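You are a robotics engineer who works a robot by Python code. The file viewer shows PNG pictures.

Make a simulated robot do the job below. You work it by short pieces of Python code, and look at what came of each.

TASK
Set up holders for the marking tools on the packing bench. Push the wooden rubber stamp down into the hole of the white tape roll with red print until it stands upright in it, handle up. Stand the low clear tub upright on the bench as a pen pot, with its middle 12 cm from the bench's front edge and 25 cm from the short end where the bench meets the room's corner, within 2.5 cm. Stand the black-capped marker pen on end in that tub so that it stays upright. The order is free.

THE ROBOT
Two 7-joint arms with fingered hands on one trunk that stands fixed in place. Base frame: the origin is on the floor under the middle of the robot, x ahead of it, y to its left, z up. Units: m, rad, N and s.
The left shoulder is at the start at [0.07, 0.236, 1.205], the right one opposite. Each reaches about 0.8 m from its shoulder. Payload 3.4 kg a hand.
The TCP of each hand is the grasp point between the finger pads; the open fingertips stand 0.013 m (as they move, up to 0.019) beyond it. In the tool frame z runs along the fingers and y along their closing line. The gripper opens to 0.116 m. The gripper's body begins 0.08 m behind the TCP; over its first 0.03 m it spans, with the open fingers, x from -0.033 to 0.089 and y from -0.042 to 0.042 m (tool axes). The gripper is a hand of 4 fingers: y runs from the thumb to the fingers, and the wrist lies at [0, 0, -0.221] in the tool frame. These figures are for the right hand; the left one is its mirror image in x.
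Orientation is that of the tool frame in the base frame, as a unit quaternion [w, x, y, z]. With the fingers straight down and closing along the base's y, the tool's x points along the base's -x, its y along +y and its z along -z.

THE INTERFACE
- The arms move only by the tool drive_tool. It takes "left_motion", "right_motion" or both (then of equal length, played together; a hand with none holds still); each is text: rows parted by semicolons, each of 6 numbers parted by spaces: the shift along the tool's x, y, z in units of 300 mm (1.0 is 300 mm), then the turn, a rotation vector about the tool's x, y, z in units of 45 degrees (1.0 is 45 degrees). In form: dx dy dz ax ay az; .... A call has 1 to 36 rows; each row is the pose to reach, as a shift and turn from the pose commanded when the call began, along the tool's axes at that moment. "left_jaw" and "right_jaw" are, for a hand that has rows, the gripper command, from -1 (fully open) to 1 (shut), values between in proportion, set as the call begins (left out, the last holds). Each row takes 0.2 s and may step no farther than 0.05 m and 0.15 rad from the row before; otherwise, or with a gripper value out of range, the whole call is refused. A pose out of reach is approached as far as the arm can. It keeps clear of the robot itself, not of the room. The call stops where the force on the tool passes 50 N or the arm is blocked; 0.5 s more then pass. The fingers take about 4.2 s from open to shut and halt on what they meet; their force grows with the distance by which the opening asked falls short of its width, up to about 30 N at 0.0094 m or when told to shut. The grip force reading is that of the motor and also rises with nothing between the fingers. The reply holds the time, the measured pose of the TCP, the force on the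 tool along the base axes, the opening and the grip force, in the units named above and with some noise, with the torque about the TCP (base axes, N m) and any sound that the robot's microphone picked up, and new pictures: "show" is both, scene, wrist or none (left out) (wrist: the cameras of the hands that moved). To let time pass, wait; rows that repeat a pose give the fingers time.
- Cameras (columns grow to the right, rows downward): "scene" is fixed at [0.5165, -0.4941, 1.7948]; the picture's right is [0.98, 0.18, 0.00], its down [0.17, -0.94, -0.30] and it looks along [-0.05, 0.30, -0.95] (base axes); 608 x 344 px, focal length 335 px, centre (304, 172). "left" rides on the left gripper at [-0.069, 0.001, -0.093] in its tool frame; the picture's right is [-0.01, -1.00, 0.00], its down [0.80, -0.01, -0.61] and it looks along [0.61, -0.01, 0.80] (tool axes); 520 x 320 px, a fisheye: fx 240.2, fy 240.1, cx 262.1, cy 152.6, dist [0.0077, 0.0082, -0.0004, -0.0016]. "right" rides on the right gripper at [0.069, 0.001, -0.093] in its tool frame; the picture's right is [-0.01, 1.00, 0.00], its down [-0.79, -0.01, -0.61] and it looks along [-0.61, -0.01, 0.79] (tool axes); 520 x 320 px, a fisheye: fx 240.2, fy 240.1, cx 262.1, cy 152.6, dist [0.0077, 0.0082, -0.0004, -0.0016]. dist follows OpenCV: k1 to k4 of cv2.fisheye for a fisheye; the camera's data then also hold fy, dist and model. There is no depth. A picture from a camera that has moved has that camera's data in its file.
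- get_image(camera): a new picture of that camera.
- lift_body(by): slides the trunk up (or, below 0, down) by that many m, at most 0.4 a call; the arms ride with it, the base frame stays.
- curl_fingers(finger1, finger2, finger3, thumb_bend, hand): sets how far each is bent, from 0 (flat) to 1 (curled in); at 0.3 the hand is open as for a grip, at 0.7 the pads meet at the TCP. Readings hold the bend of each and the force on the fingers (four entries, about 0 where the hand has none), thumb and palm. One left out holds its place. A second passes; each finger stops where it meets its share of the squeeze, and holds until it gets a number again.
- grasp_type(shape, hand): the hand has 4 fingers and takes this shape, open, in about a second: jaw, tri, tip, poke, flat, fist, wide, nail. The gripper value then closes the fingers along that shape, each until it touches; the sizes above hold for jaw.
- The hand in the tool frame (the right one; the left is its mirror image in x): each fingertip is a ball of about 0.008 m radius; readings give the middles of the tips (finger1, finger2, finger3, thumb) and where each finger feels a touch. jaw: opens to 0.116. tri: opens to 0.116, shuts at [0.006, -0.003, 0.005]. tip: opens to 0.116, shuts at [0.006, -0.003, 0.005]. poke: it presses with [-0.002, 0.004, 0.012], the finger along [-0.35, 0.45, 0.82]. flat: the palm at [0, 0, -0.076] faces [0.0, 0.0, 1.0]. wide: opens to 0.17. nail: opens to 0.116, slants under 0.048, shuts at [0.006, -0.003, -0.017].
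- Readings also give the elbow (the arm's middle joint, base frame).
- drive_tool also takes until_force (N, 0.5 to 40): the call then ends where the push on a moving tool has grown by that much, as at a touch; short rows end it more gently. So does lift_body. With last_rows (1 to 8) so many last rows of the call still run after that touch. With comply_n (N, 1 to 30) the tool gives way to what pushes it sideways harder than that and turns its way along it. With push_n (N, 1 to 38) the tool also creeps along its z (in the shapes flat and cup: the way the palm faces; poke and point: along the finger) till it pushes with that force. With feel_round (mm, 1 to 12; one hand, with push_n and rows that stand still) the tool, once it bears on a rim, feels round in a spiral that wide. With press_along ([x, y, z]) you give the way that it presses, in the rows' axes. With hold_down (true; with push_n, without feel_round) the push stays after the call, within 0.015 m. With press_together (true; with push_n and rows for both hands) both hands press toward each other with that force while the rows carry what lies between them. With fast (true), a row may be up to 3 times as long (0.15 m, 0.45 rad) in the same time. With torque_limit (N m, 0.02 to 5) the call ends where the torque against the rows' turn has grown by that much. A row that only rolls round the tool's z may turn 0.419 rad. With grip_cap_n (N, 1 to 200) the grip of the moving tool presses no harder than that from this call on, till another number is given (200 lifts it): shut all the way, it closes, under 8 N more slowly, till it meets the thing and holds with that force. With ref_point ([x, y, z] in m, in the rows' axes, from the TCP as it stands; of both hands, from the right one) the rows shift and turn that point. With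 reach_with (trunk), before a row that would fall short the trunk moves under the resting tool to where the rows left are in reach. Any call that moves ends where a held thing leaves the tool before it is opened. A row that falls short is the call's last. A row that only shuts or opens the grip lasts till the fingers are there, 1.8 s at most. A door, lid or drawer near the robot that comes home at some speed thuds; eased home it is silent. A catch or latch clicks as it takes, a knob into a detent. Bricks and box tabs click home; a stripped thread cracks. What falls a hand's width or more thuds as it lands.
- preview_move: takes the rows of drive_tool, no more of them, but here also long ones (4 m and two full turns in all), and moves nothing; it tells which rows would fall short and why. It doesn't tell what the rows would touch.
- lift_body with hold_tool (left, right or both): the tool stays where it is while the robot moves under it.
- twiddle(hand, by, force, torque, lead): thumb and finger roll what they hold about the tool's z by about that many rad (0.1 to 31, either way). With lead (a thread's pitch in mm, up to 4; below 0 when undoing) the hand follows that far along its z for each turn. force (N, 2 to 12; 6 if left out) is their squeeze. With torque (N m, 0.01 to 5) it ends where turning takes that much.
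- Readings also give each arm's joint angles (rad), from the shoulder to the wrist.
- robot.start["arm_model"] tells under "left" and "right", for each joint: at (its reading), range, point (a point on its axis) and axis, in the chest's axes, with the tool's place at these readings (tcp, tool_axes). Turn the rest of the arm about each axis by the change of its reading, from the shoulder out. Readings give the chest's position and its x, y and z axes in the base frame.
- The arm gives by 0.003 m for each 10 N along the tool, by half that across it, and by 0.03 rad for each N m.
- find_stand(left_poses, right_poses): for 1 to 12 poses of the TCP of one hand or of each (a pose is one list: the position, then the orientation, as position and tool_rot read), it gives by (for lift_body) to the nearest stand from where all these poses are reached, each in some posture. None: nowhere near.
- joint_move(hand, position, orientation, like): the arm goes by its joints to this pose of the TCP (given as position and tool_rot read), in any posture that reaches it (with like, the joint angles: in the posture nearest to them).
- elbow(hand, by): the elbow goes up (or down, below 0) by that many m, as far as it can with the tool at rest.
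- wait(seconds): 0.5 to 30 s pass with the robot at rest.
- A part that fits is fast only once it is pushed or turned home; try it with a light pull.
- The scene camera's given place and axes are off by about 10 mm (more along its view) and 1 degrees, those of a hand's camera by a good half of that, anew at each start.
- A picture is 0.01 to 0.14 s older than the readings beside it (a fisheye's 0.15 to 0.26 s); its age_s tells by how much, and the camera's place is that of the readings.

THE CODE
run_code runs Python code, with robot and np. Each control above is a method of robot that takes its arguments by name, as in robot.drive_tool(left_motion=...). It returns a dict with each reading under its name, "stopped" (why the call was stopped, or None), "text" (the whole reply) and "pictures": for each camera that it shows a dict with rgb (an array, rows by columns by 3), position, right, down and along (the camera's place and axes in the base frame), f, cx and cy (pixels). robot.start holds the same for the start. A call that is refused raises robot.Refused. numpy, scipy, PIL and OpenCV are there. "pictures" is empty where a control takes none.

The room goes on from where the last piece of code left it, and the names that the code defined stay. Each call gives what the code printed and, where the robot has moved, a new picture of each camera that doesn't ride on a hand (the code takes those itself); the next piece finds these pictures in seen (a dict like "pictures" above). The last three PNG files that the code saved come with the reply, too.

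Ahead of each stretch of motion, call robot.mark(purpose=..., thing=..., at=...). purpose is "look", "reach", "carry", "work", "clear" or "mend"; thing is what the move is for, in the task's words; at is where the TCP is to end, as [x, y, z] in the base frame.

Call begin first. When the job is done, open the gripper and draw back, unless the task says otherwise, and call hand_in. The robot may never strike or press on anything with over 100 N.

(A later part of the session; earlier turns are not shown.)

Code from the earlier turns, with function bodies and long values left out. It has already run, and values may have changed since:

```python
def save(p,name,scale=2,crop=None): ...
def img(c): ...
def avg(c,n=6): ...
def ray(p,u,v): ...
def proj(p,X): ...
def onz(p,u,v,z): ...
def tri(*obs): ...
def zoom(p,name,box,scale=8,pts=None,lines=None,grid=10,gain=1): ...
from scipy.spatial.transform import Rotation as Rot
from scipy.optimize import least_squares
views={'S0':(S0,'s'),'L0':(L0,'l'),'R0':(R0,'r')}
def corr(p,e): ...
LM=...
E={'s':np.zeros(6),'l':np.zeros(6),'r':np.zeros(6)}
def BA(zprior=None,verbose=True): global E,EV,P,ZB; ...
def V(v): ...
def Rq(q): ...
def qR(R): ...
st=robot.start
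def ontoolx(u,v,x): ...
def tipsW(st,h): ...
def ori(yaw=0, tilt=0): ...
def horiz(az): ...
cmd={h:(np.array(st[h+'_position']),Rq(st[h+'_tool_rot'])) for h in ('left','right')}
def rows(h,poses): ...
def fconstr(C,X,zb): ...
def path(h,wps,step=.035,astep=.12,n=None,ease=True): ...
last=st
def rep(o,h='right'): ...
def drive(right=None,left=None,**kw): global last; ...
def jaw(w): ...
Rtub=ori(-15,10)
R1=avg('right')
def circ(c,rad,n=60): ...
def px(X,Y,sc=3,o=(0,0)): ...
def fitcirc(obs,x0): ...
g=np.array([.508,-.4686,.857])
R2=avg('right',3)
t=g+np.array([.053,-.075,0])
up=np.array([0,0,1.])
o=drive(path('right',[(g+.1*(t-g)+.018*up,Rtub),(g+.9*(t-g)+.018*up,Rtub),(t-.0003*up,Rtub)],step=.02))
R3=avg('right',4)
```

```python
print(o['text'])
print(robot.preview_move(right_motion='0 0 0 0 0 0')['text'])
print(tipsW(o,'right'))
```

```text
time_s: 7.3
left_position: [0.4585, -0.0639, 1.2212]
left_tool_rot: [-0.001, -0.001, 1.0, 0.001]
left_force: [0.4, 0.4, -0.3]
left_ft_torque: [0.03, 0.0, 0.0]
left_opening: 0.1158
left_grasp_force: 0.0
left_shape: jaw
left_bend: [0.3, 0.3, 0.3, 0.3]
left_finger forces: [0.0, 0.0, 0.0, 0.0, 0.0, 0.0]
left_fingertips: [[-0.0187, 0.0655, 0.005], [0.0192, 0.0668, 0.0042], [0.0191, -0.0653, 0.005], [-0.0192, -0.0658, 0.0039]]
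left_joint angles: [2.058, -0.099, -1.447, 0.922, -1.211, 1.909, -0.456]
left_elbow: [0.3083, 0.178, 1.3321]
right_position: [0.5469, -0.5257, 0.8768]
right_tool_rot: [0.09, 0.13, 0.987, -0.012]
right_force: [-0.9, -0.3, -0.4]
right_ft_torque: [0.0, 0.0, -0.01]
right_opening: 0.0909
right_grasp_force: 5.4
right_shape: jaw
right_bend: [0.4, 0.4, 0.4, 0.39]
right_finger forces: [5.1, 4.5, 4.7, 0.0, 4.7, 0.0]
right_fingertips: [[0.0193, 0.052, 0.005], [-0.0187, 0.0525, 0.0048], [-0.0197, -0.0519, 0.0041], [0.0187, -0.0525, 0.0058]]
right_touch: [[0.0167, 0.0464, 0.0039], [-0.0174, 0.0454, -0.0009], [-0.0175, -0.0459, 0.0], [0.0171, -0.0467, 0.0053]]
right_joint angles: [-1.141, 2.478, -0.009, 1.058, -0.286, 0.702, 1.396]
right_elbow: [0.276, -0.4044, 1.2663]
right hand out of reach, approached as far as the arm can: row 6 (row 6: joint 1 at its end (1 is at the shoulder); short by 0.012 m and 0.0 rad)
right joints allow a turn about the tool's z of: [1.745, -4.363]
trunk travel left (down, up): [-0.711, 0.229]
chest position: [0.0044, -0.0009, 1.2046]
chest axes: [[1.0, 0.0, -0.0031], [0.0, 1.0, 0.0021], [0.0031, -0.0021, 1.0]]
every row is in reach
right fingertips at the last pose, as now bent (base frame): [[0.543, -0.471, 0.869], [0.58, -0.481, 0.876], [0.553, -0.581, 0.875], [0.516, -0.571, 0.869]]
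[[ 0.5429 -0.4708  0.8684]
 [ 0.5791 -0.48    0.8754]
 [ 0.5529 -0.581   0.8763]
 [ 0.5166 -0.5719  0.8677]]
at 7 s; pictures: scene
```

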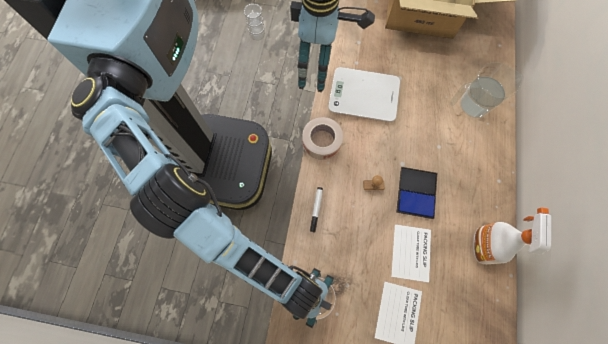

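```python
AM=st['arm_model']
def FK(q,h='right',dz=0,full=False):
    m=AM[h];R=np.eye(3);t=np.zeros(3);pts=[]
    for i in range(7):
        a=np.array(m['axis'][i]);a/=np.linalg.norm(a);p=np.array(m['point'][i]);pts.append(R@p+t)
        Ri=Rot.from_rotvec(a*(q[i]-m['at'][i])).as_matrix();t=t+R@(p-Ri@p);R=R@Ri
    C=np.array(st['chest axes']).T;c=np.array(st['chest position'])+[0,0,dz]
    out=(C@(R@m['tcp']+t)+c,C@R@np.array(m['tool_axes']).T)
    return out+(np.array(pts)@C.T+c,) if full else out
print(FK(o['right_joint angles']),Rq(o['right_tool_rot']))
lo,hi=np.array(AM['right']['range']).T
def IK(p,R,q0,dz=0,h='right',w=.003):
    def res(q):
        pp,RR=FK(q,h,dz); return np.r_[pp-p,.3*Rot.from_matrix(R.T@RR).as_rotvec(),w*((q-(lo+hi)/2)/((hi-lo)/2))**5]
    s_=least_squares(res,np.clip(q0,lo+.02,hi-.02),bounds=(lo+.01,hi-.01)); return s_.x,np.linalg.norm(s_.fun[:6])
qn=np.array(o['right_joint angles'])
for dz in (0,-.06,-.1,-.15):
    print('dz',dz,'tub',*IK(t,Rtub,qn,dz))
    q=np.array([1.5,.6,-1.9,1.1,-.9,1.,1.5])
    for nm,p,R in [('stamp',[.669,-.182,.865],ori(0,20)),('stamp up',[.66,-.182,.95],ori(0,20)),('tape',[.491,-.066,.865],ori(20,20)),('marker',[.51,-.325,.82],ori(90,0)),('turn',[.53,-.43,.97],Rot.from_euler('x',-45,degrees=True).as_matrix()@ori(90,0)),('over',[.56,-.543,.99],horiz(-80)),('place',[.56,-.543,.91],horiz(-80))]:
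        q,e=IK(np.array(p),R,q,dz);print('   ',nm,np.round(q,2),round(e,4),FK(q,dz=dz,full=True)[2][3])
```

```text
(array([ 0.5433, -0.5252,  0.8789]), array([[-0.9489,  0.2606,  0.1778],
       [ 0.2561,  0.9654, -0.0485],
       [-0.1843, -0.0005, -0.9829]])) [[-0.95    0.259   0.1747]
 [ 0.2546  0.9659 -0.0471]
 [-0.1809 -0.0003 -0.9835]]
dz 0 tub [-1.1419  2.4467  0.0024  1.0773 -0.3241  0.6477  1.3989] 0.029923630280603613
    stamp [ 1.33  0.38 -1.57  0.91 -1.9   1.07  2.19] 0.0 [ 0.3256 -0.3115  1.1399]
    stamp up [ 1.47  0.48 -1.56  1.11 -1.85  1.23  2.25] 0.0 [ 0.3234 -0.3381  1.1798]
    tape [ 1.08  0.59 -1.42  1.81 -2.26  1.32  2.46] 0.0 [ 0.2854 -0.3647  1.0928]
    marker [ 1.21  0.93 -1.57  1.4  -1.74  1.26  0.5 ] 0.0 [ 0.2443 -0.4384  1.139 ]
    turn [ 1.75  0.79 -2.07  1.46 -2.02  1.7   0.68] 0.0 [ 0.2786 -0.4132  1.2277]
    over [ 1.56  0.68 -2.35  1.2  -2.65  1.74  0.73] 0.0 [ 0.2949 -0.392   1.1825]
    place [ 1.3   0.52 -2.31  0.88 -2.63  1.62  0.81] 0.0 [ 0.3028 -0.3545  1.1203]
dz -0.06 tub [-1.1419  2.4673  0.034   0.9063 -0.3045  0.8606  1.3731] 0.003126727803900175
    stamp [ 1.43  0.43 -1.56  1.02 -1.86  1.18  2.21] 0.0 [ 0.3266 -0.3255  1.108 ]
    stamp up [ 1.61  0.49 -1.6   1.13 -1.75  1.3   2.24] 0.0 [ 0.3236 -0.3399  1.1544]
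    tape [ 1.22  0.61 -1.41  1.88 -2.13  1.4   2.48] 0.0 [ 0.2962 -0.3704  1.0661]
    marker [ 1.38  0.99 -1.62  1.5  -1.66  1.35  0.53] 0.0 [ 0.24   -0.4493  1.1096]
    turn [ 1.92  0.79 -2.14  1.49 -1.93  1.76  0.62] 0.0 [ 0.2705 -0.4145  1.2023]
    over [ 1.74  0.75 -2.36  1.35 -2.67  1.79  0.64] 0.0001 [ 0.2823 -0.4095  1.1591]
    place [ 1.5   0.64 -2.34  1.14 -2.65  1.72  0.76] 0.0 [ 0.2981 -0.3845  1.1087]
dz -0.1 tub [-1.0808  2.3409  0.2914  0.9075 -0.6658  0.9979  1.514 ] 0.00015921109017193148
    stamp [ 1.51  0.45 -1.57  1.05 -1.81  1.24  2.21] 0.0 [ 0.3272 -0.3298  1.0888]
    stamp up [ 1.71  0.48 -1.64  1.11 -1.66  1.34  2.22] 0.0 [ 0.3226 -0.3371  1.1387]
    tape [ 1.36  0.62 -1.44  1.91 -2.01  1.42  2.51] 0.0 [ 0.3033 -0.3732  1.0587]
    marker [ 1.51  1.01 -1.67  1.54 -1.6   1.41  0.54] 0.0 [ 0.2378 -0.4534  1.0903]
    turn [ 2.04  0.78 -2.18  1.49 -1.87  1.79  0.57] 0.0 [ 0.2648 -0.4123  1.1845]
    over [ 1.84  0.79 -2.37  1.42 -2.67  1.81  0.56] 0.0001 [ 0.2728 -0.4178  1.1399]
    place [ 1.62  0.7  -2.35  1.26 -2.66  1.76  0.7 ] 0.0001 [ 0.2911 -0.3986  1.0955]
dz -0.15 tub [-0.9819  2.3125  0.3549  0.9107 -0.7712  1.119   1.5504] 0.00010793806577220857
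    stamp [ 1.62  0.45 -1.6   1.05 -1.73  1.3   2.2 ] 0.0 [ 0.3271 -0.3304  1.0672]
    stamp up [ 1.83  0.44 -1.69  1.05 -1.56  1.39  2.18] 0.0 [ 0.32   -0.3286  1.1182]
    tape [ 1.6   0.63 -1.54  1.91 -1.82  1.4   2.53] 0.0 [ 0.3067 -0.3747  1.0615]
    marker [ 1.67  1.02 -1.75  1.57 -1.52  1.48  0.54] 0.0 [ 0.2354 -0.4553  1.0664]
    turn [ 2.16  0.75 -2.22  1.46 -1.8   1.82  0.5 ] 0.0 [ 0.2576 -0.4061  1.1606]
    over [ 1.97  0.83 -2.37  1.48 -2.67  1.83  0.46] 0.0001 [ 0.2608 -0.4248  1.1126]
    place [ 1.76  0.77 -2.36  1.37 -2.67  1.8   0.62] 0.0001 [ 0.28   -0.4118  1.0745]
at 7 s; pictures: none, as the robot has not moved
```

```python
def sync(o,hs=('left','right')):
    global last
    last=o
    for h in hs: cmd[h]=(np.array(o[h+'_position']),Rq(o[h+'_tool_rot']))
def pv(right=None,left=None):
    a={}
    if right: a['right_motion']=rows('right',right)
    if left: a['left_motion']=rows('left',left)
    tx=robot.preview_move(**a)['text']; ok='every row is in reach' in tx
    if not ok: print(tx)
    return ok
robot.mark(purpose='carry',thing='low clear tub',at=t.tolist())
o=robot.lift_body(by=-.10,hold_tool='right');sync(o);rep(o);print(o['chest position'],o['right_joint angles'])
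t2=np.array([.5605,-.5435,.857])
ps=path('right',[(t2+[-.002,.003,.008],Rtub),(t2,Rtub)],step=.01)
if pv(ps):
    o=drive(ps); print([x for x in o['text'].split('\n') if 'reach' in x],o['right_joint angles'])
R4=avg('right',4);views['R4']=(R4,'r')
zoom(corr(R4,E['r']),'r.png',(0,0,520,320),3,pts=circ([.5063+.053,-.4678-.075,.8669],.0495,24),grid=20)
```

```text
t 9.4 stopped None | pos [0.5478, -0.526, 0.8773] rot [0.09, 0.131, 0.987, -0.012] F [0.1, -0.2, 0.4] T [0.01, -0.01, 0.02] open 0.0909 grip 5.9 ff [5.0, 4.6, 4.6, 0.0, 4.7, 0.1]
   right_touch [[0.017, 0.0464, 0.0046], [-0.017, 0.046, -0.001], [-0.0172, -0.0462, 0.0003], [0.0171, -0.0459, 0.0052]]
[0.0029, -0.0005, 1.1056] [-0.857, 2.515, -0.119, 1.145, -0.316, 0.859, 1.426]
t 10.7 stopped None | pos [0.5616, -0.5435, 0.8549] rot [0.084, 0.131, 0.988, -0.012] F [0.2, 0.5, 0.0] T [0.02, 0.01, -0.03] open 0.0906 grip 6.0 ff [5.0, 4.9, 4.8, 0.0, 5.1, 0.0]
   right_touch [[0.0172, 0.046, 0.0046], [-0.0169, 0.0459, -0.0005], [-0.0168, -0.0459, -0.0014], [0.017, -0.0464, 0.0047]]
[] [-1.023, 2.431, 0.066, 0.951, -0.435, 0.935, 1.435]
at 11 s; pictures: scene, r.png
```

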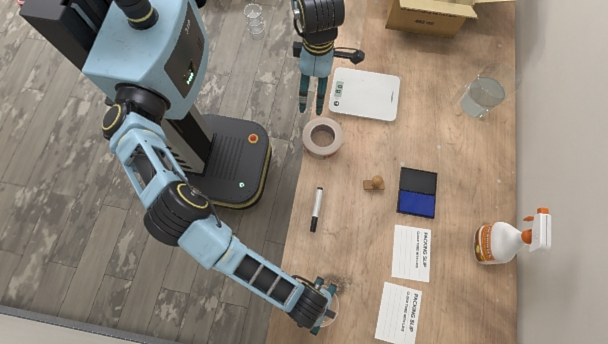

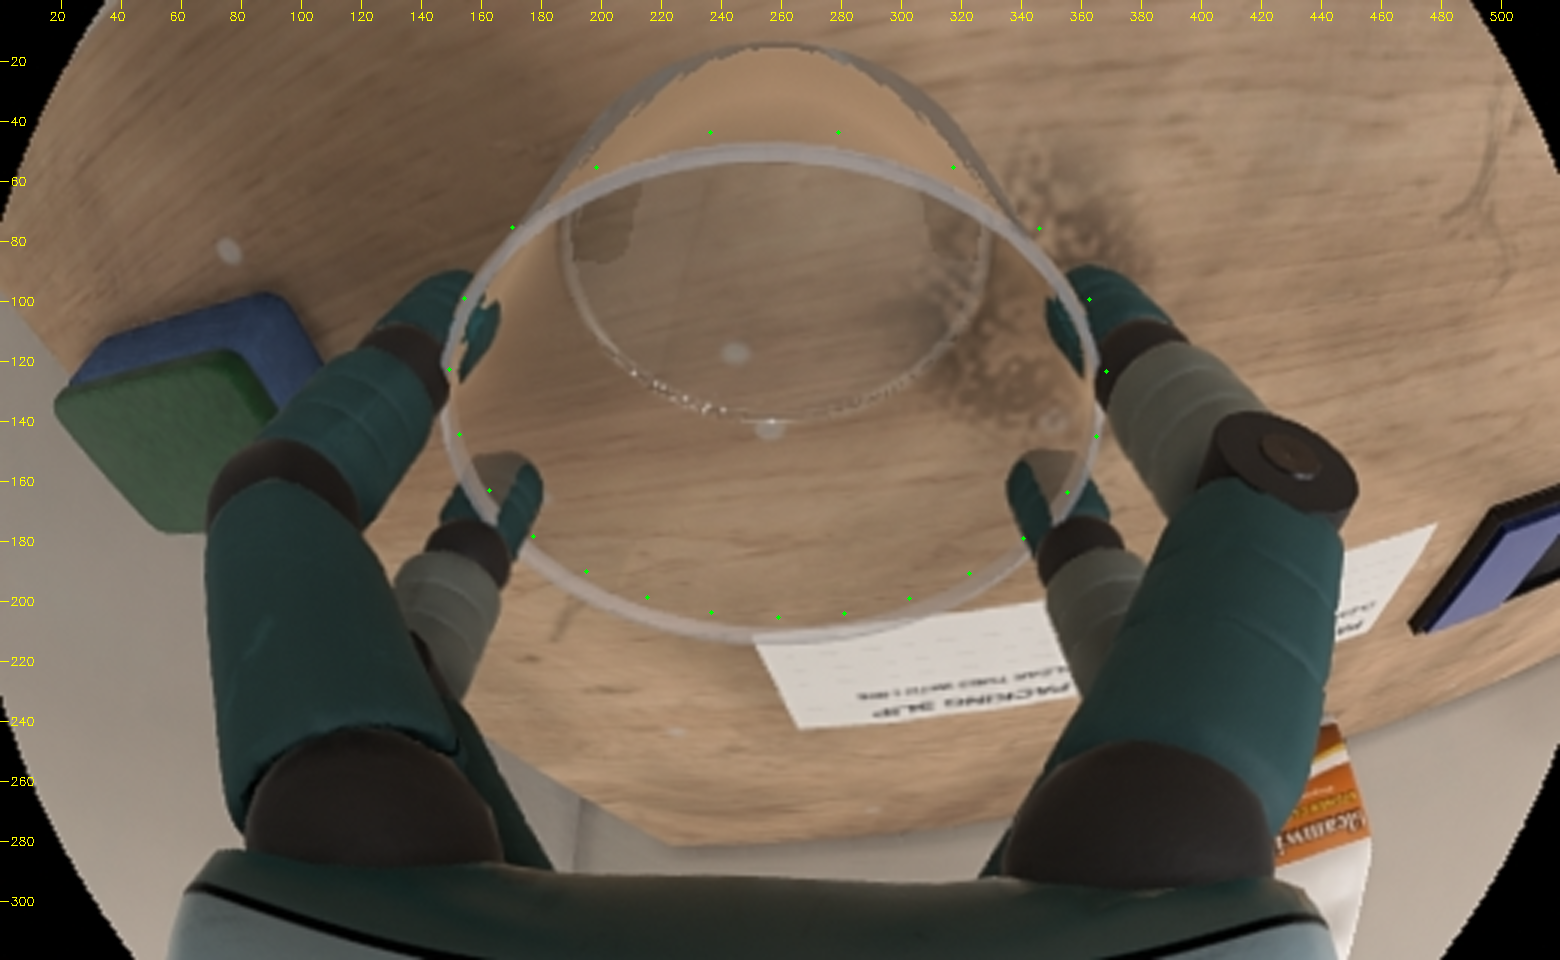

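```python
sync(o)
Rst=ori(0,20)
upT=np.array([.545,-.53,.93])
preS=np.array([.645,-.183,.945])
print('A',pv([(cmd['right'][0]+[-.002,0,.03],Rtub),(upT,Rtub)]))
print('B',pv(path('right',[(cmd['right'][0]+[-.002,0,.03],Rtub),(upT,Rtub),(preS,Rst),([.669,-.182,.865],Rst)])))
for mid in ([.46,-.42,.95],[.42,-.42,.95],[.39,-.42,.95]):
    print('C',mid,pv(path('right',[(cmd['right'][0]+[-.002,0,.03],Rtub),(mid,ori(-8,15)),(preS,Rst),([.669,-.182,.865],Rst)],step=.042)))
Lp=(np.array([.49,.16,1.08]),ori(90,0))
print('L',pv(left=path('left',[Lp])))
qa,_=IK(upT,Rtub,np.array(o['right_joint angles']),-.1)
qb,_=IK(preS,Rst,np.array([1.71,.48,-1.64,1.11,-1.66,1.34,2.22]),-.1)
print(qa,qb)
for u in np.linspace(0,1,11):
    p_,R_=FK(qa+u*(qb-qa),dz=-.1);print(round(u,1),p_,R_[:,2])
```

```text
A True
right hand would fall short: row 18, 19, 20, 21, 22, 23, 24, 25 (row 18: joint 1, 2 at its end (1 is at the shoulder); short by 0.012 m and 0.017 rad; another posture of the arm reaches the last pose; with reach_with the robot looks for a place from which the rows are in reach)
right fingertips at the last pose, as now bent (base frame): [[0.65, -0.129, 0.856], [0.685, -0.129, 0.869], [0.686, -0.233, 0.869], [0.65, -0.233, 0.856]]
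B False
right hand would fall short: row 17, 18, 19, 20, 21, 22 (row 17: joint 1, 2 at its end (1 is at the shoulder); short by 0.018 m and 0.0 rad; another posture of the arm reaches the last pose; with reach_with the robot looks for a place from which the rows are in reach)
right fingertips at the last pose, as now bent (base frame): [[0.65, -0.129, 0.856], [0.685, -0.129, 0.869], [0.686, -0.233, 0.869], [0.65, -0.233, 0.856]]
C [0.46, -0.42, 0.95] False
right hand would fall short: row 18, 19, 20, 21, 22, 23, 24 (row 18: joint 1, 2 at its end (1 is at the shoulder); short by 0.004 m and 0.0 rad; another posture of the arm reaches the last pose; with reach_with the robot looks for a place from which the rows are in reach)
right fingertips at the last pose, as now bent (base frame): [[0.65, -0.129, 0.856], [0.685, -0.129, 0.869], [0.686, -0.233, 0.869], [0.65, -0.233, 0.856]]
C [0.42, -0.42, 0.95] False
right hand would fall short: row 19, 20, 21, 22, 23, 24, 25 (row 19: joint 1, 2 at its end (1 is at the shoulder); short by 0.004 m and 0.0 rad; another posture of the arm reaches the last pose; with reach_with the robot looks for a place from which the rows are in reach)
right fingertips at the last pose, as now bent (base frame): [[0.65, -0.129, 0.856], [0.685, -0.129, 0.869], [0.686, -0.233, 0.869], [0.65, -0.233, 0.856]]
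C [0.39, -0.42, 0.95] False
L True
[-0.8301  2.2366  0.3734  1.0826 -0.9213  1.1539  1.6621] [ 1.7094  0.5371 -1.6388  1.2221 -1.6835  1.3448  2.275 ]
0.0 [ 0.545 -0.53   0.93 ] [ 0.1678 -0.045  -0.9848]
0.1 [ 0.4851 -0.6164  0.945 ] [ 0.1965 -0.0806 -0.9772]
0.2 [ 0.4286 -0.6608  0.9207] [ 0.205  -0.0457 -0.9777]
0.3 [ 0.3968 -0.6624  0.8699] [ 0.2085  0.0445 -0.977 ]
0.4 [ 0.3992 -0.6257  0.8135] [ 0.2072  0.1631 -0.9646]
0.5 [ 0.4321 -0.5595  0.7718] [ 0.1932  0.2771 -0.9412]
0.6 [ 0.4829 -0.4757  0.7575] [ 0.1647  0.3543 -0.9206]
0.7 [ 0.5371 -0.3865  0.7732] [ 0.1364  0.3697 -0.9191]
0.8 [ 0.584  -0.3031  0.8141] [ 0.1384  0.3113 -0.9402]
0.9 [ 0.6197 -0.2338  0.8728] [ 0.2027  0.182  -0.9622]
1.0 [ 0.645 -0.183  0.945] [ 0.342   0.     -0.9397]
at 11 s; pictures: scene
```

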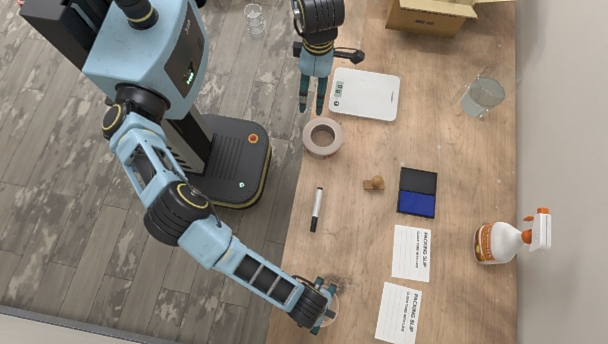

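```python
def pvt(right):
    return robot.preview_move(right_motion=rows('right',right))['text'].split('\n')[0][:150]
b=[(cmd['right'][0]+[-.002,0,.04],Rtub),([.51,-.325,.89],ori(90,0)),([.51,-.325,.817],ori(90,0)),([.51,-.325,.90],ori(90,0))]
print(pvt(b))
T0=np.array([.561,-.5435,.91])
for az in (-90,-75,-60,-45,-30,-15,0):
    H=horiz(az)
    c=b+[(T0+[0,0,.08],H),(T0,H),(T0-.08*H[:,2]+[0,0,.02],H)]
    print(az,pvt(c))
    print('    ',pvt(c+[(T0-.14*H[:,2]+[0,0,.04],H),(preS,Rst),([.669,-.182,.865],Rst)]))
```

```text
every row is in reach
-90 right hand would fall short: row 5, 6, 7 (row 5: joint 1, 2 at its end (1 is at the shoulder); short by 0.037 m and 0.262 rad; another posture of the 
     right hand would fall short: row 5, 6, 7, 8, 9, 10 (row 5: joint 1, 2 at its end (1 is at the shoulder); short by 0.037 m and 0.262 rad; another postu
-75 right hand would fall short: row 6, 7 (row 6: joint 1, 2 at its end (1 is at the shoulder); short by 0.038 m and 0.0 rad; another posture of the arm r
     right hand would fall short: row 6, 7, 8, 9, 10 (row 6: joint 1, 2 at its end (1 is at the shoulder); short by 0.038 m and 0.0 rad; another posture of
-60 every row is in reach
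     right hand would fall short: row 9, 10 (row 9: joint 1, 2 at its end (1 is at the shoulder); short by 0.238 m and 2.147 rad; another posture of the ar
-45 every row is in reach
     right hand would fall short: row 9, 10 (row 9: joint 1, 2 at its end (1 is at the shoulder); short by 0.18 m and 1.518 rad; another posture of the arm
-30 right hand would fall short: row 5, 6, 7 (row 5: joint 2, 5 at its end (1 is at the shoulder); short by 0.041 m and 0.349 rad; another posture of the 
     right hand would fall short: row 5, 6, 7, 8, 9, 10 (row 5: joint 2, 5 at its end (1 is at the shoulder); short by 0.041 m and 0.349 rad; another postu
-15 right hand would fall short: row 5, 6, 7 (row 5: joint 5 at its end (1 is at the shoulder); short by 0.075 m and 0.681 rad; another posture of the arm
     right hand would fall short: row 5, 6, 7, 8, 9, 10 (row 5: joint 5 at its end (1 is at the shoulder); short by 0.075 m and 0.681 rad; another posture 
0 every row is in reach
     right hand would fall short: row 9, 10 (row 9: joint 1, 2 at its end (1 is at the shoulder); short by 0.016 m and 0.105 rad; another posture of the ar
at 11 s; pictures: scene
```

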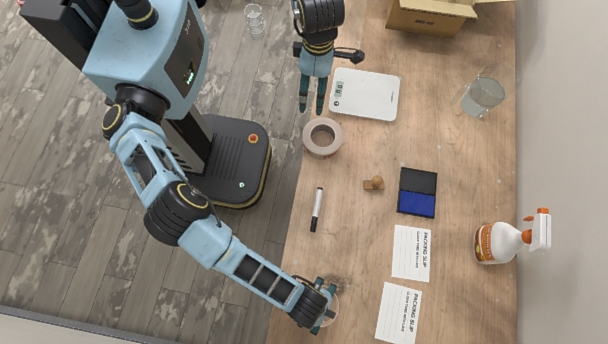

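```python
def IKj(p,R,q0,j3,dz=-.1):
    def res(q):
        pp,RR=FK(q,'right',dz); return np.r_[pp-p,.3*Rot.from_matrix(R.T@RR).as_rotvec(),.02*(q[2]-j3)]
    s_=least_squares(res,np.clip(q0,lo+.02,hi-.02),bounds=(lo+.01,hi-.01)); return s_.x,np.linalg.norm(s_.fun[:6])
qn=np.array(o['right_joint angles'])
for sp,sR in [([.545,-.53,.93],Rtub),([.53,-.50,1.0],Rtub),([.50,-.44,.96],ori(-8,18)),([.48,-.42,1.0],ori(-5,20))]:
  for j3a in (0.1,.4):
    qa,ea=IKj(np.array(sp),sR,qn,j3a)
    print('start',sp,np.round(qa,2),round(ea,4))
    for ep,eR in [([.62,-.183,.96],Rst),([.56,-.27,.98],Rst)]:
        out=[]
        for j3 in (-1.5,-1.1,-.7,-.3):
            qb,eb=IKj(np.array(ep),eR,np.array([1.3,.48,-1.2,1.4,-2,1.4,2.22]),j3)
            Z=np.array([FK(qa+u*(qb-qa),dz=-.1)[0] for u in np.linspace(0,1,15)])
            out.append((j3,round(eb,3),round(Z[:,2].min(),3)))
        print('    ',ep,out)
```

```text
start [0.545, -0.53, 0.93] [-0.78  2.38  0.1   1.08 -0.63  1.06  1.55] 0.0
     [0.62, -0.183, 0.96] [(-1.5, np.float64(0.0), np.float64(0.777)), (-1.1, np.float64(0.0), np.float64(0.774)), (-0.7, np.float64(0.0), np.float64(0.762)), (-0.3, np.float64(0.0), np.float64(0.742))]
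     [0.56, -0.27, 0.98] [(-1.5, np.float64(0.0), np.float64(0.841)), (-1.1, np.float64(0.0), np.float64(0.843)), (-0.7, np.float64(0.0), np.float64(0.836)), (-0.3, np.float64(0.0), np.float64(0.824))]
start [0.545, -0.53, 0.93] [-0.84  2.22  0.4   1.08 -0.94  1.16  1.67] 0.0
     [0.62, -0.183, 0.96] [(-1.5, np.float64(0.0), np.float64(0.785)), (-1.1, np.float64(0.0), np.float64(0.782)), (-0.7, np.float64(0.0), np.float64(0.767)), (-0.3, np.float64(0.0), np.float64(0.743))]
     [0.56, -0.27, 0.98] [(-1.5, np.float64(0.0), np.float64(0.854)), (-1.1, np.float64(0.0), np.float64(0.855)), (-0.7, np.float64(0.0), np.float64(0.846)), (-0.3, np.float64(0.0), np.float64(0.832))]
start [0.53, -0.5, 1.0] [-0.55  2.4   0.1   1.21 -0.71  1.18  1.66] 0.0
     [0.62, -0.183, 0.96] [(-1.5, np.float64(0.0), np.float64(0.812)), (-1.1, np.float64(0.0), np.float64(0.81)), (-0.7, np.float64(0.0), np.float64(0.8)), (-0.3, np.float64(0.0), np.float64(0.783))]
     [0.56, -0.27, 0.98] [(-1.5, np.float64(0.0), np.float64(0.87)), (-1.1, np.float64(0.0), np.float64(0.873)), (-0.7, np.float64(0.0), np.float64(0.868)), (-0.3, np.float64(0.0), np.float64(0.858))]
start [0.53, -0.5, 1.0] [-0.62  2.22  0.4   1.21 -1.01  1.31  1.78] 0.0
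     [0.62, -0.183, 0.96] [(-1.5, np.float64(0.0), np.float64(0.822)), (-1.1, np.float64(0.0), np.float64(0.817)), (-0.7, np.float64(0.0), np.float64(0.804)), (-0.3, np.float64(0.0), np.float64(0.782))]
     [0.56, -0.27, 0.98] [(-1.5, np.float64(0.0), np.float64(0.884)), (-1.1, np.float64(0.0), np.float64(0.885)), (-0.7, np.float64(0.0), np.float64(0.877)), (-0.3, np.float64(0.0), np.float64(0.865))]
start [0.5, -0.44, 0.96] [-0.28  2.14  0.1   1.74 -1.17  1.    1.96] 0.0
     [0.62, -0.183, 0.96] [(-1.5, np.float64(0.0), np.float64(0.851)), (-1.1, np.float64(0.0), np.float64(0.854)), (-0.7, np.float64(0.0), np.float64(0.851)), (-0.3, np.float64(0.0), np.float64(0.848))]
     [0.56, -0.27, 0.98] [(-1.5, np.float64(0.0), np.float64(0.899)), (-1.1, np.float64(0.0), np.float64(0.903)), (-0.7, np.float64(0.0), np.float64(0.903)), (-0.3, np.float64(0.0), np.float64(0.899))]
start [0.5, -0.44, 0.96] [-0.41  1.91  0.4   1.74 -1.41  1.2   2.03] 0.0
     [0.62, -0.183, 0.96] [(-1.5, np.float64(0.0), np.float64(0.854)), (-1.1, np.float64(0.0), np.float64(0.853)), (-0.7, np.float64(0.0), np.float64(0.847)), (-0.3, np.float64(0.0), np.float64(0.835))]
     [0.56, -0.27, 0.98] [(-1.5, np.float64(0.0), np.float64(0.905)), (-1.1, np.float64(0.0), np.float64(0.907)), (-0.7, np.float64(0.0), np.float64(0.904)), (-0.3, np.float64(0.0), np.float64(0.898))]
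start [0.48, -0.42, 1.0] [-0.08  2.06  0.1   1.85 -1.24  1.13  1.99] 0.0
     [0.62, -0.183, 0.96] [(-1.5, np.float64(0.0), np.float64(0.885)), (-1.1, np.float64(0.0), np.float64(0.886)), (-0.7, np.float64(0.0), np.float64(0.884)), (-0.3, np.float64(0.0), np.float64(0.885))]
     [0.56, -0.27, 0.98] [(-1.5, np.float64(0.0), np.float64(0.926)), (-1.1, np.float64(0.0), np.float64(0.929)), (-0.7, np.float64(0.0), np.float64(0.929)), (-0.3, np.float64(0.0), np.float64(0.928))]
start [0.48, -0.42, 1.0] [-0.24  1.83  0.4   1.85 -1.44  1.33  2.05] 0.0
     [0.62, -0.183, 0.96] [(-1.5, np.float64(0.0), np.float64(0.886)), (-1.1, np.float64(0.0), np.float64(0.884)), (-0.7, np.float64(0.0), np.float64(0.877)), (-0.3, np.float64(0.0), np.float64(0.868))]
     [0.56, -0.27, 0.98] [(-1.5, np.float64(0.0), np.float64(0.931)), (-1.1, np.float64(0.0), np.float64(0.933)), (-0.7, np.float64(0.0), np.float64(0.929)), (-0.3, np.float64(0.0), np.float64(0.923))]
at 11 s; pictures: none, as the robot has not moved
```

```python
def short(o): 
    x=[x for x in o['text'].split('\n') if 'reach' in x]
    if x: print(x)
    return bool(x)
def drive(right=None,left=None,**kw):
    a={}
    if right: a['right_motion']=rows('right',right)
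    if left: a['left_motion']=rows('left',left)
    o=robot.drive_tool(**a,**kw); sync(o); short(o)
    for h,ps in (('right',right),('left',left)):
        if ps: rep(o,h)
    return o
def still(n=1,h='right'): return [cmd[h]]*n
mid=np.array([.49,-.41,.99])
robot.mark(purpose='clear',thing='low clear tub',at=mid.tolist())
o=drive(still(),right_jaw=-1)
p,R=cmd['right']
rp=path('right',[(p+[-.003,.0008,.035],R),(mid,ori(-5,20))])
lp=path('left',[Lp]);N=max(len(rp),len(lp));print(len(rp),len(lp))
rp=path('right',[(p+[-.003,.0008,.035],R),(mid,ori(-5,20))],n=N);lp=path('left',[Lp],n=N)
if o['right_opening']>.112 and pv(rp,lp):
    o=drive(rp,lp);print(o['right_joint angles'])
    S1=avg('scene');L1=avg('left');R5=avg('right')
    views['L1']=(L1,'l');views['R5']=(R5,'r')
    pts=np.array(list(P.values()))
    zoom(V('L1'),'l.png',(0,0,520,320),3,pts=pts,grid=20)
    zoom(V('R5'),'r.png',(0,0,520,320),3,pts=np.r_[pts,circ([.561,-.5435,.865],.0495,16)],grid=20)
```

```text
t 11.9 stopped None | pos [0.5617, -0.5435, 0.8548] rot [0.084, 0.131, 0.988, -0.012] F [0.5, -0.5, 0.1] T [0.0, -0.03, -0.02] open 0.1156 grip 0.1 ff [0.0, 0.0, 0.0, 0.0, 0.0, 0.1]
8 16
t 16.4 stopped None | pos [0.4876, -0.4093, 0.992] rot [0.174, 0.04, 0.984, -0.004] F [0.3, -0.6, -1.2] T [0.01, -0.03, -0.04] open 0.116 grip 0.1 ff [0.1, 0.0, 0.1, 0.0, 0.0, 0.0]
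t 16.4 stopped None | pos [0.4894, 0.1612, 1.0779] rot [-0.001, -0.705, 0.709, -0.002] F [0.1, -0.2, 0.3] T [-0.02, 0.03, 0.02] open 0.1158 grip 0.1 ff [0.0, 0.0, 0.0, 0.0, 0.0, 0.0]
[-0.105, 2.3, -0.044, 1.869, -1.011, 0.902, 1.915]
at 16 s; pictures: scene, l.png, r.png
```

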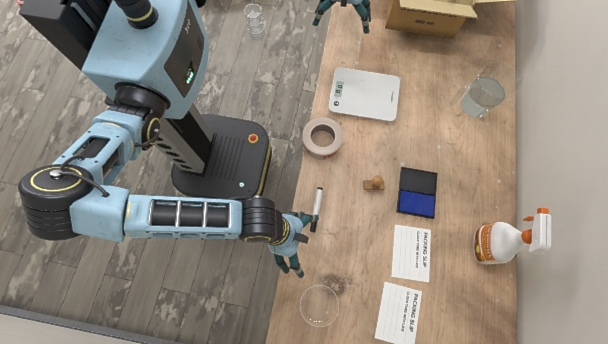

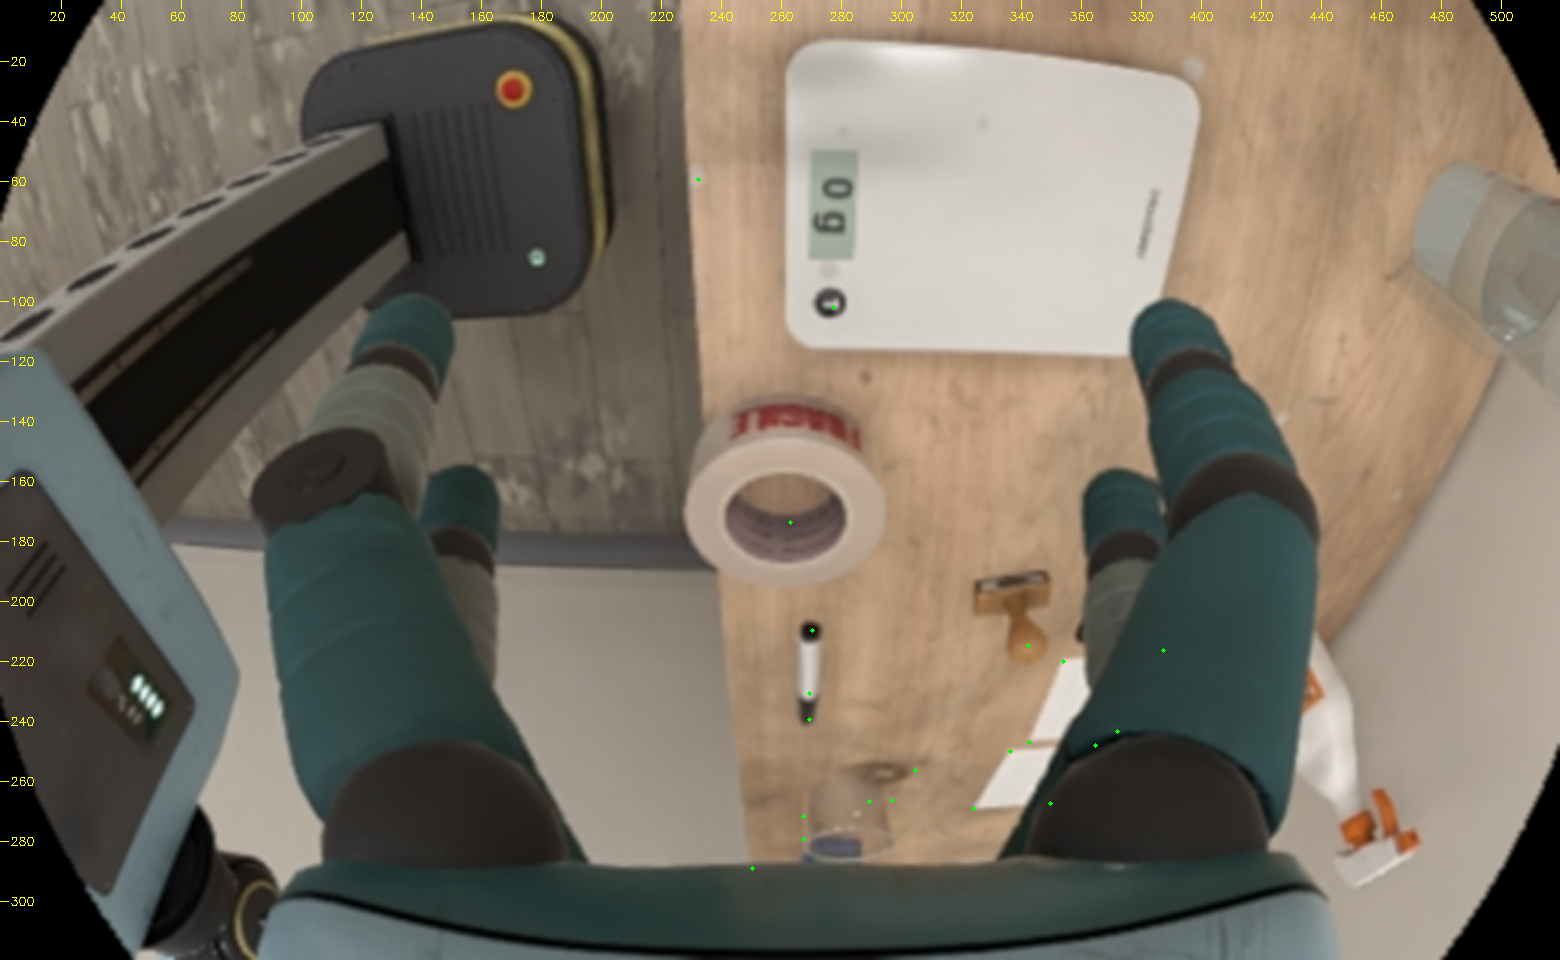

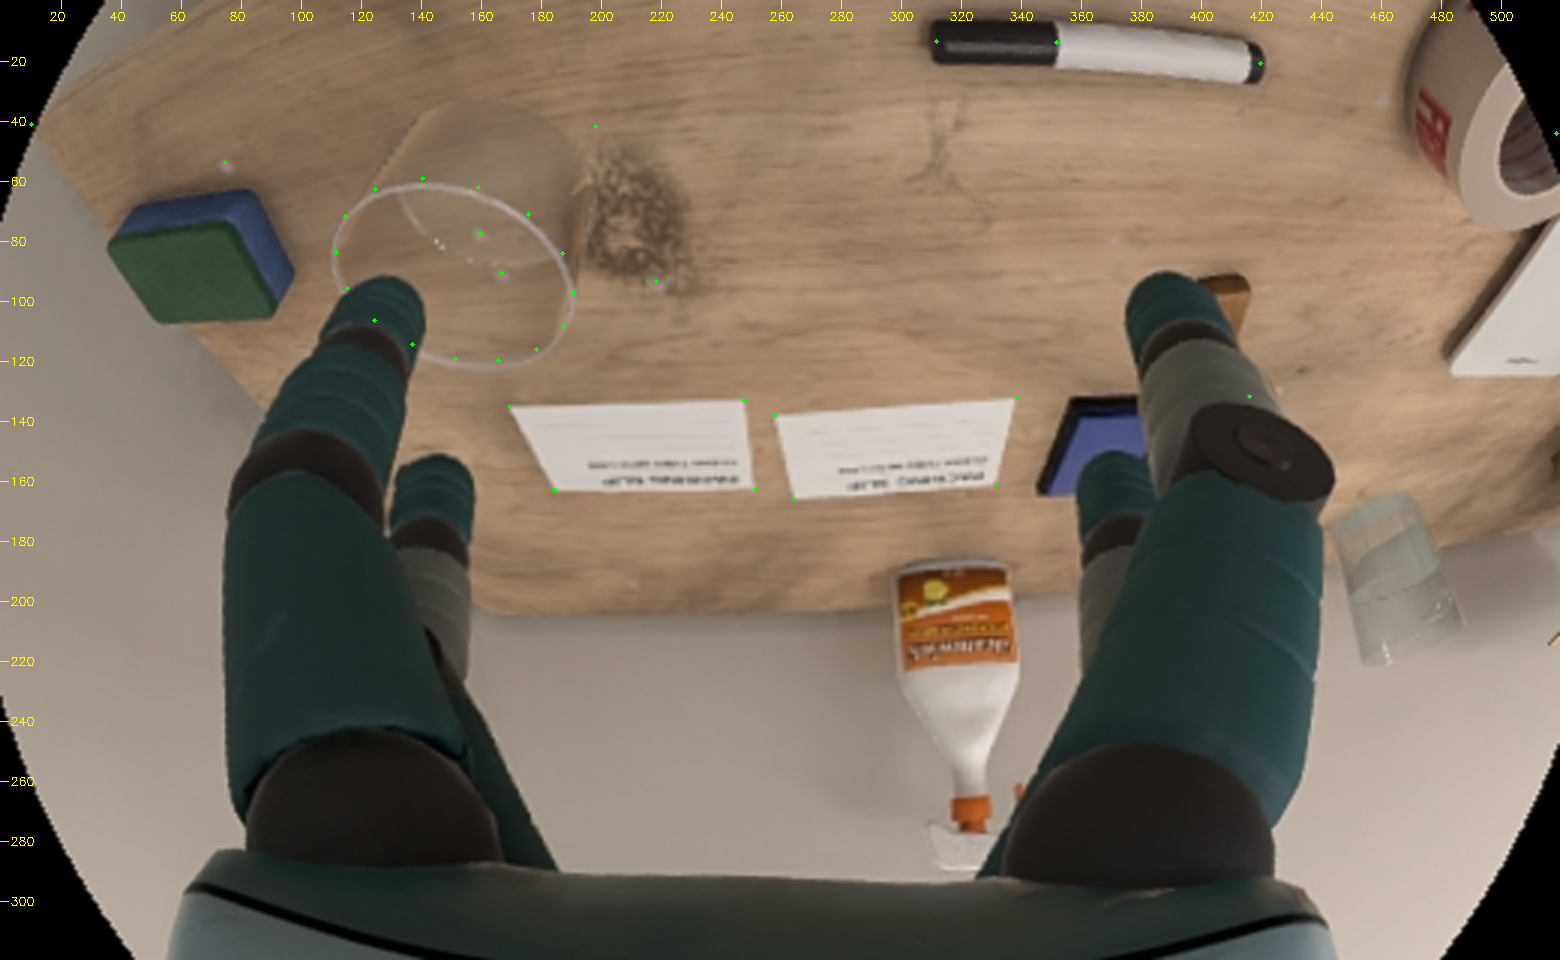

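```python
for n,XY in {'sp4':(226,167),'sp1':(481,235),'sp2':(502,275),'sp3':(658,285),'b4':(509,407),'b1':(744,400),'b2':(755,489),'b3':(553,491),'a4':(774,416),'a3':(793,499),'a1':(1016,398),'a2':(995,486)}.items(): LM[n][1]['R5']=px(*XY)
for n,XY in {'sp0':(695,178),'button':(830,303),'hole':(785.5,519),'b4':(973,809),'b1':(1010,749),'a4':(1028,741),'a1':(1063,659),'knob':(1027,644.5),'mk_tail':(810.5,630)}.items(): LM[n][1]['L1']=px(*XY)
for n,XY in {'sp4':(228,251),'b3':(799,730),'a1':(1439,522)}.items(): LM[n][1]['R4']=px(*XY)
for n,XY in {'sp4':(255,262),'b3':(774,698),'b2':(1044,668),'a1':(1383,505),'b4':(724,605)}.items(): LM[n][1]['R3']=px(*XY)
LM['sp5']=(0,{'S0':(399.7,77.5),'L1':px(1193,68)})
LM['dk']=(0,{'S0':(340.2,123),'L1':px(866,377)})
LM['sc']=(None,{'S0':(362.5,79.8),'L1':px(983,123)})
LM['mk_mid'][1].pop('L0')
BA()
print('hole',fitcirc({'L1':[px(725,518),px(846,518),px(786,472.5),px(786,563)],'S0':[(310.3,135.2),(334.5,135.2),(322.4,123.8),(322.4,146.6)],'L0':[(244.8,15),(285.2,15),(265,35)],'R0':[(446.5,139),(477.6,123),(468,113.2),(455,148.8)]},[*P['hole'],.038]))
qa=np.array(last['right_joint angles'])
for ep in ([.51,-.33,.98],[.53,-.30,.98],[.53,-.30,.96],[.55,-.28,.97]):
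    for j3 in (-1.4,-1.1,-.8):
        qb,eb=IKj(np.array(ep),Rst,np.array([1.3,.48,-1.2,1.4,-2,1.4,2.22]),j3)
        Z=np.array([FK(qa+u*(qb-qa),dz=-.1)[0] for u in np.linspace(0,1,15)])
        print(ep,np.round(qb,2),round(eb,3),Z[np.argmin(Z[:,2])])
zoom(L1,'l.png',(250,180,370,250),12)
zoom(S1,'s.png',(350,165,395,200),24,grid=5)
```

```text
cost 19.910053670540805 zb 0.8022346202133633 0.002029873040283597
{'s': array([-0.0012, -0.0104,  0.0061, -0.0032, -0.0044, -0.0038]), 'l': array([-0.0011,  0.0024, -0.0066,  0.0012, -0.0004,  0.0014]), 'r': array([ 0.0025,  0.0061, -0.0014, -0.004 ,  0.0029, -0.0053])}
tubrim [ 0.5067 -0.4685  0.8634] [0.0014 0.0015 0.0029]
mk_mid [ 0.5101 -0.3079  0.8114] [0.0014 0.0009 0.0021]
mk_cap [ 0.5109 -0.3546  0.8113] [0.0012 0.0008 0.0021]
mk_tail [ 0.5096 -0.2193  0.8114] [0.0012 0.001  0.0021]
button [0.5134 0.0661 0.8209] [0.0011 0.0011 0.0023]
hole [ 0.4901 -0.0657  0.849 ] [0.0011 0.0009 0.0021]
corner [ 0.4413 -0.7963  0.8022] [0.0018 0.0026 0.0021]
sp0 [0.4413 0.1322 0.8023] [0.0012 0.0013 0.0021]
sp1 [ 0.5876 -0.5613  0.8021] [0.0015 0.0011 0.0021]
sp2 [ 0.6151 -0.5605  0.8022] [0.0016 0.0011 0.0021]
sp3 [ 0.6326 -0.4825  0.8023] [0.0016 0.0009 0.0021]
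a1 [ 0.7453 -0.2871  0.8018] [0.0015 0.0011 0.0021]
a2 [ 0.8511 -0.2832  0.8022] [0.0021 0.0013 0.0021]
a3 [ 0.8562 -0.4322  0.8023] [0.0022 0.0012 0.0021]
a4 [ 0.7506 -0.4358  0.8022] [0.0018 0.001  0.0021]
b1 [ 0.7335 -0.4522  0.802 ] [0.0018 0.001  0.0021]
b2 [ 0.8389 -0.459   0.8023] [0.0022 0.0012 0.0021]
b4 [ 0.723  -0.6004  0.8025] [0.0019 0.0013 0.0021]
b3 [ 0.828  -0.6084  0.8025] [0.0028 0.0015 0.0021]
sp4 [ 0.5123 -0.6793  0.8022] [0.0015 0.0018 0.0021]
knob [ 0.6686 -0.1815  0.8621] [0.0013 0.0012 0.0021]
sp5 [0.7102 0.2126 0.8021] [0.0019 0.0016 0.0021]
dk [0.5384 0.008  0.8022] [0.0013 0.0013 0.0021]
sc [0.587  0.1689 0.8196] [0.0016 0.0015 0.0034]
hole (array([ 0.4897, -0.0659,  0.8502,  0.0375]), array([-0.1, -0.3,  0.3, -0.2, -0.2, -0.2,  0. ,  0.1, -0.2,  0.2,  0.1,
        0.1,  0.3, -0.1,  0.2]))
[0.51, -0.33, 0.98] [ 1.65  1.24 -1.4   1.88 -1.68  1.51  2.21] 0.0 [ 0.457  -0.4225  0.9384]
[0.51, -0.33, 0.98] [ 1.39  1.22 -1.1   1.88 -1.75  1.6   2.2 ] 0.0 [ 0.467  -0.408   0.9437]
[0.51, -0.33, 0.98] [ 1.15  1.15 -0.8   1.88 -1.84  1.7   2.17] 0.0 [ 0.4683 -0.4089  0.9469]
[0.53, -0.3, 0.98] [ 1.64  1.12 -1.4   1.82 -1.71  1.52  2.26] 0.0 [ 0.4719 -0.4071  0.9296]
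[0.53, -0.3, 0.98] [ 1.4   1.09 -1.1   1.82 -1.8   1.63  2.24] 0.0 [ 0.4709 -0.4138  0.9338]
[0.53, -0.3, 0.98] [ 1.16  1.   -0.8   1.82 -1.92  1.75  2.21] 0.0 [ 0.4722 -0.4155  0.9362]
[0.53, -0.3, 0.96] [ 1.59  1.14 -1.4   1.84 -1.74  1.48  2.27] 0.0 [ 0.4701 -0.409   0.9186]
[0.53, -0.3, 0.96] [ 1.34  1.1  -1.1   1.84 -1.83  1.59  2.25] 0.0 [ 0.481  -0.3936  0.9222]
[0.53, -0.3, 0.96] [ 1.11  1.02 -0.8   1.84 -1.94  1.71  2.21] 0.0 [ 0.4819 -0.3965  0.9241]
[0.55, -0.28, 0.97] [ 1.61  1.03 -1.4   1.75 -1.74  1.51  2.28] 0.0 [ 0.4852 -0.4003  0.9166]
[0.55, -0.28, 0.97] [ 1.38  0.99 -1.1   1.75 -1.85  1.63  2.26] 0.0 [ 0.4837 -0.4095  0.9204]
[0.55, -0.28, 0.97] [ 1.15  0.89 -0.8   1.75 -2.    1.76  2.21] 0.0 [ 0.485  -0.4134  0.9223]
at 16 s; pictures: l.png, s.png
```

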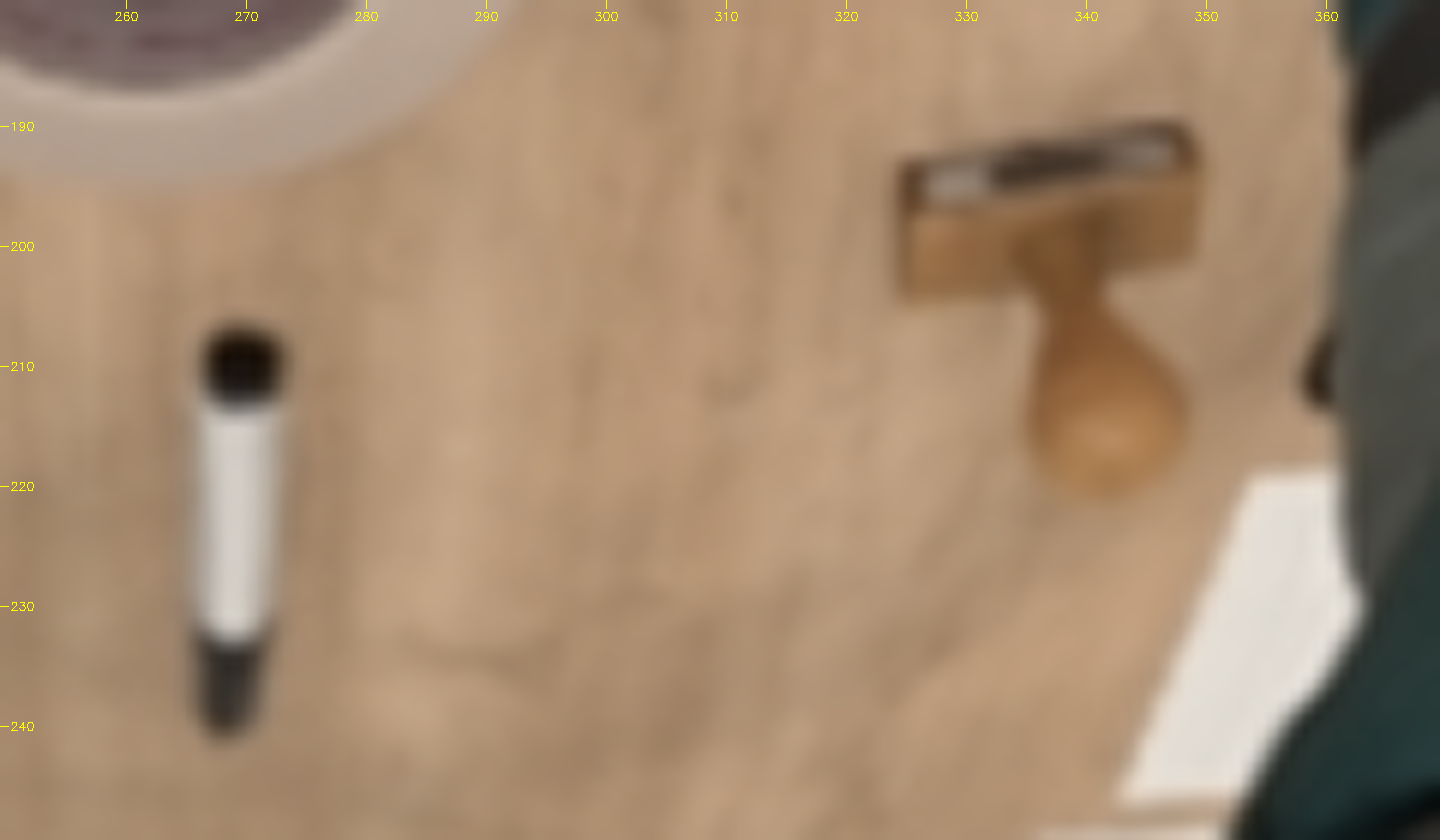

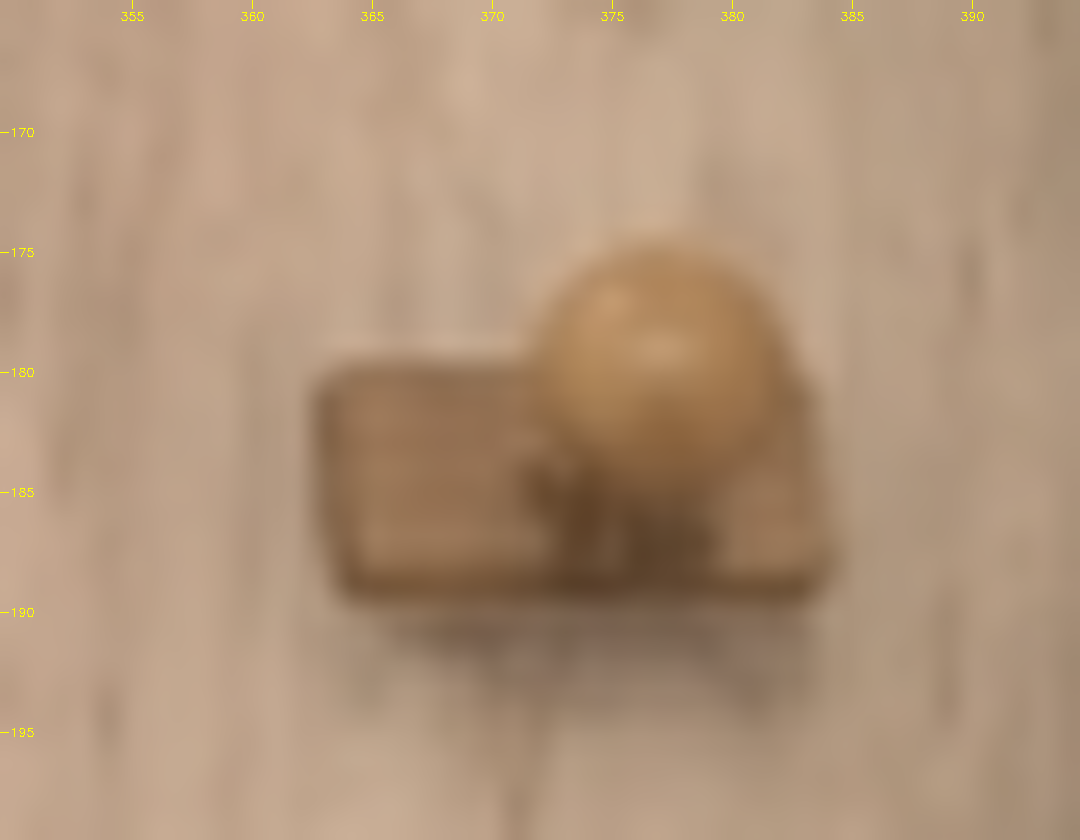

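```python
Rst=ori(5,20)
ep=np.array([.53,-.30,.972])
qb,eb=IKj(ep,ori(0,20),np.array([1.3,.48,-1.2,1.4,-2,1.4,2.22]),-1.2)
robot.mark(purpose='reach',thing='wooden rubber stamp',at=[.67,-.181,.867])
try:
    o=robot.joint_move(hand='right',position=ep.tolist(),orientation=qR(ori(0,20)),like=qb.tolist());sync(o);rep(o);print(o['right_joint angles'],qb)
    print(pv([([.655,-.183,.92],Rst),([.672,-.18,.865],Rst),([.672,-.18,.935],Rst),([.495,-.066,.935],ori(15,20)),([.495,-.066,.865],ori(15,20))]))
    for tl in (10,13,16):
        print(tl,pv([([.66,-.183,.92],ori(5,tl)),([.674,-.18,.865],ori(5,tl)),([.67,-.18,.935],ori(5,tl))]))
except robot.Refused as e: print('refused',e)
```

```text
t 19.0 stopped None | pos [0.5293, -0.2989, 0.9723] rot [0.171, 0.002, 0.985, 0.001] F [-1.0, -0.1, 1.3] T [-0.03, 0.0, 0.01] open 0.116 grip 0.1 ff [0.1, 0.0, 0.0, 0.1, 0.0, 0.1]
[1.417, 1.112, -1.148, 1.847, -1.784, 1.595, 2.258] [ 1.4567  1.1089 -1.2     1.8304 -1.7772  1.5749  2.2541]
True
10 True
13 True
16 True
at 19 s; pictures: scene
```

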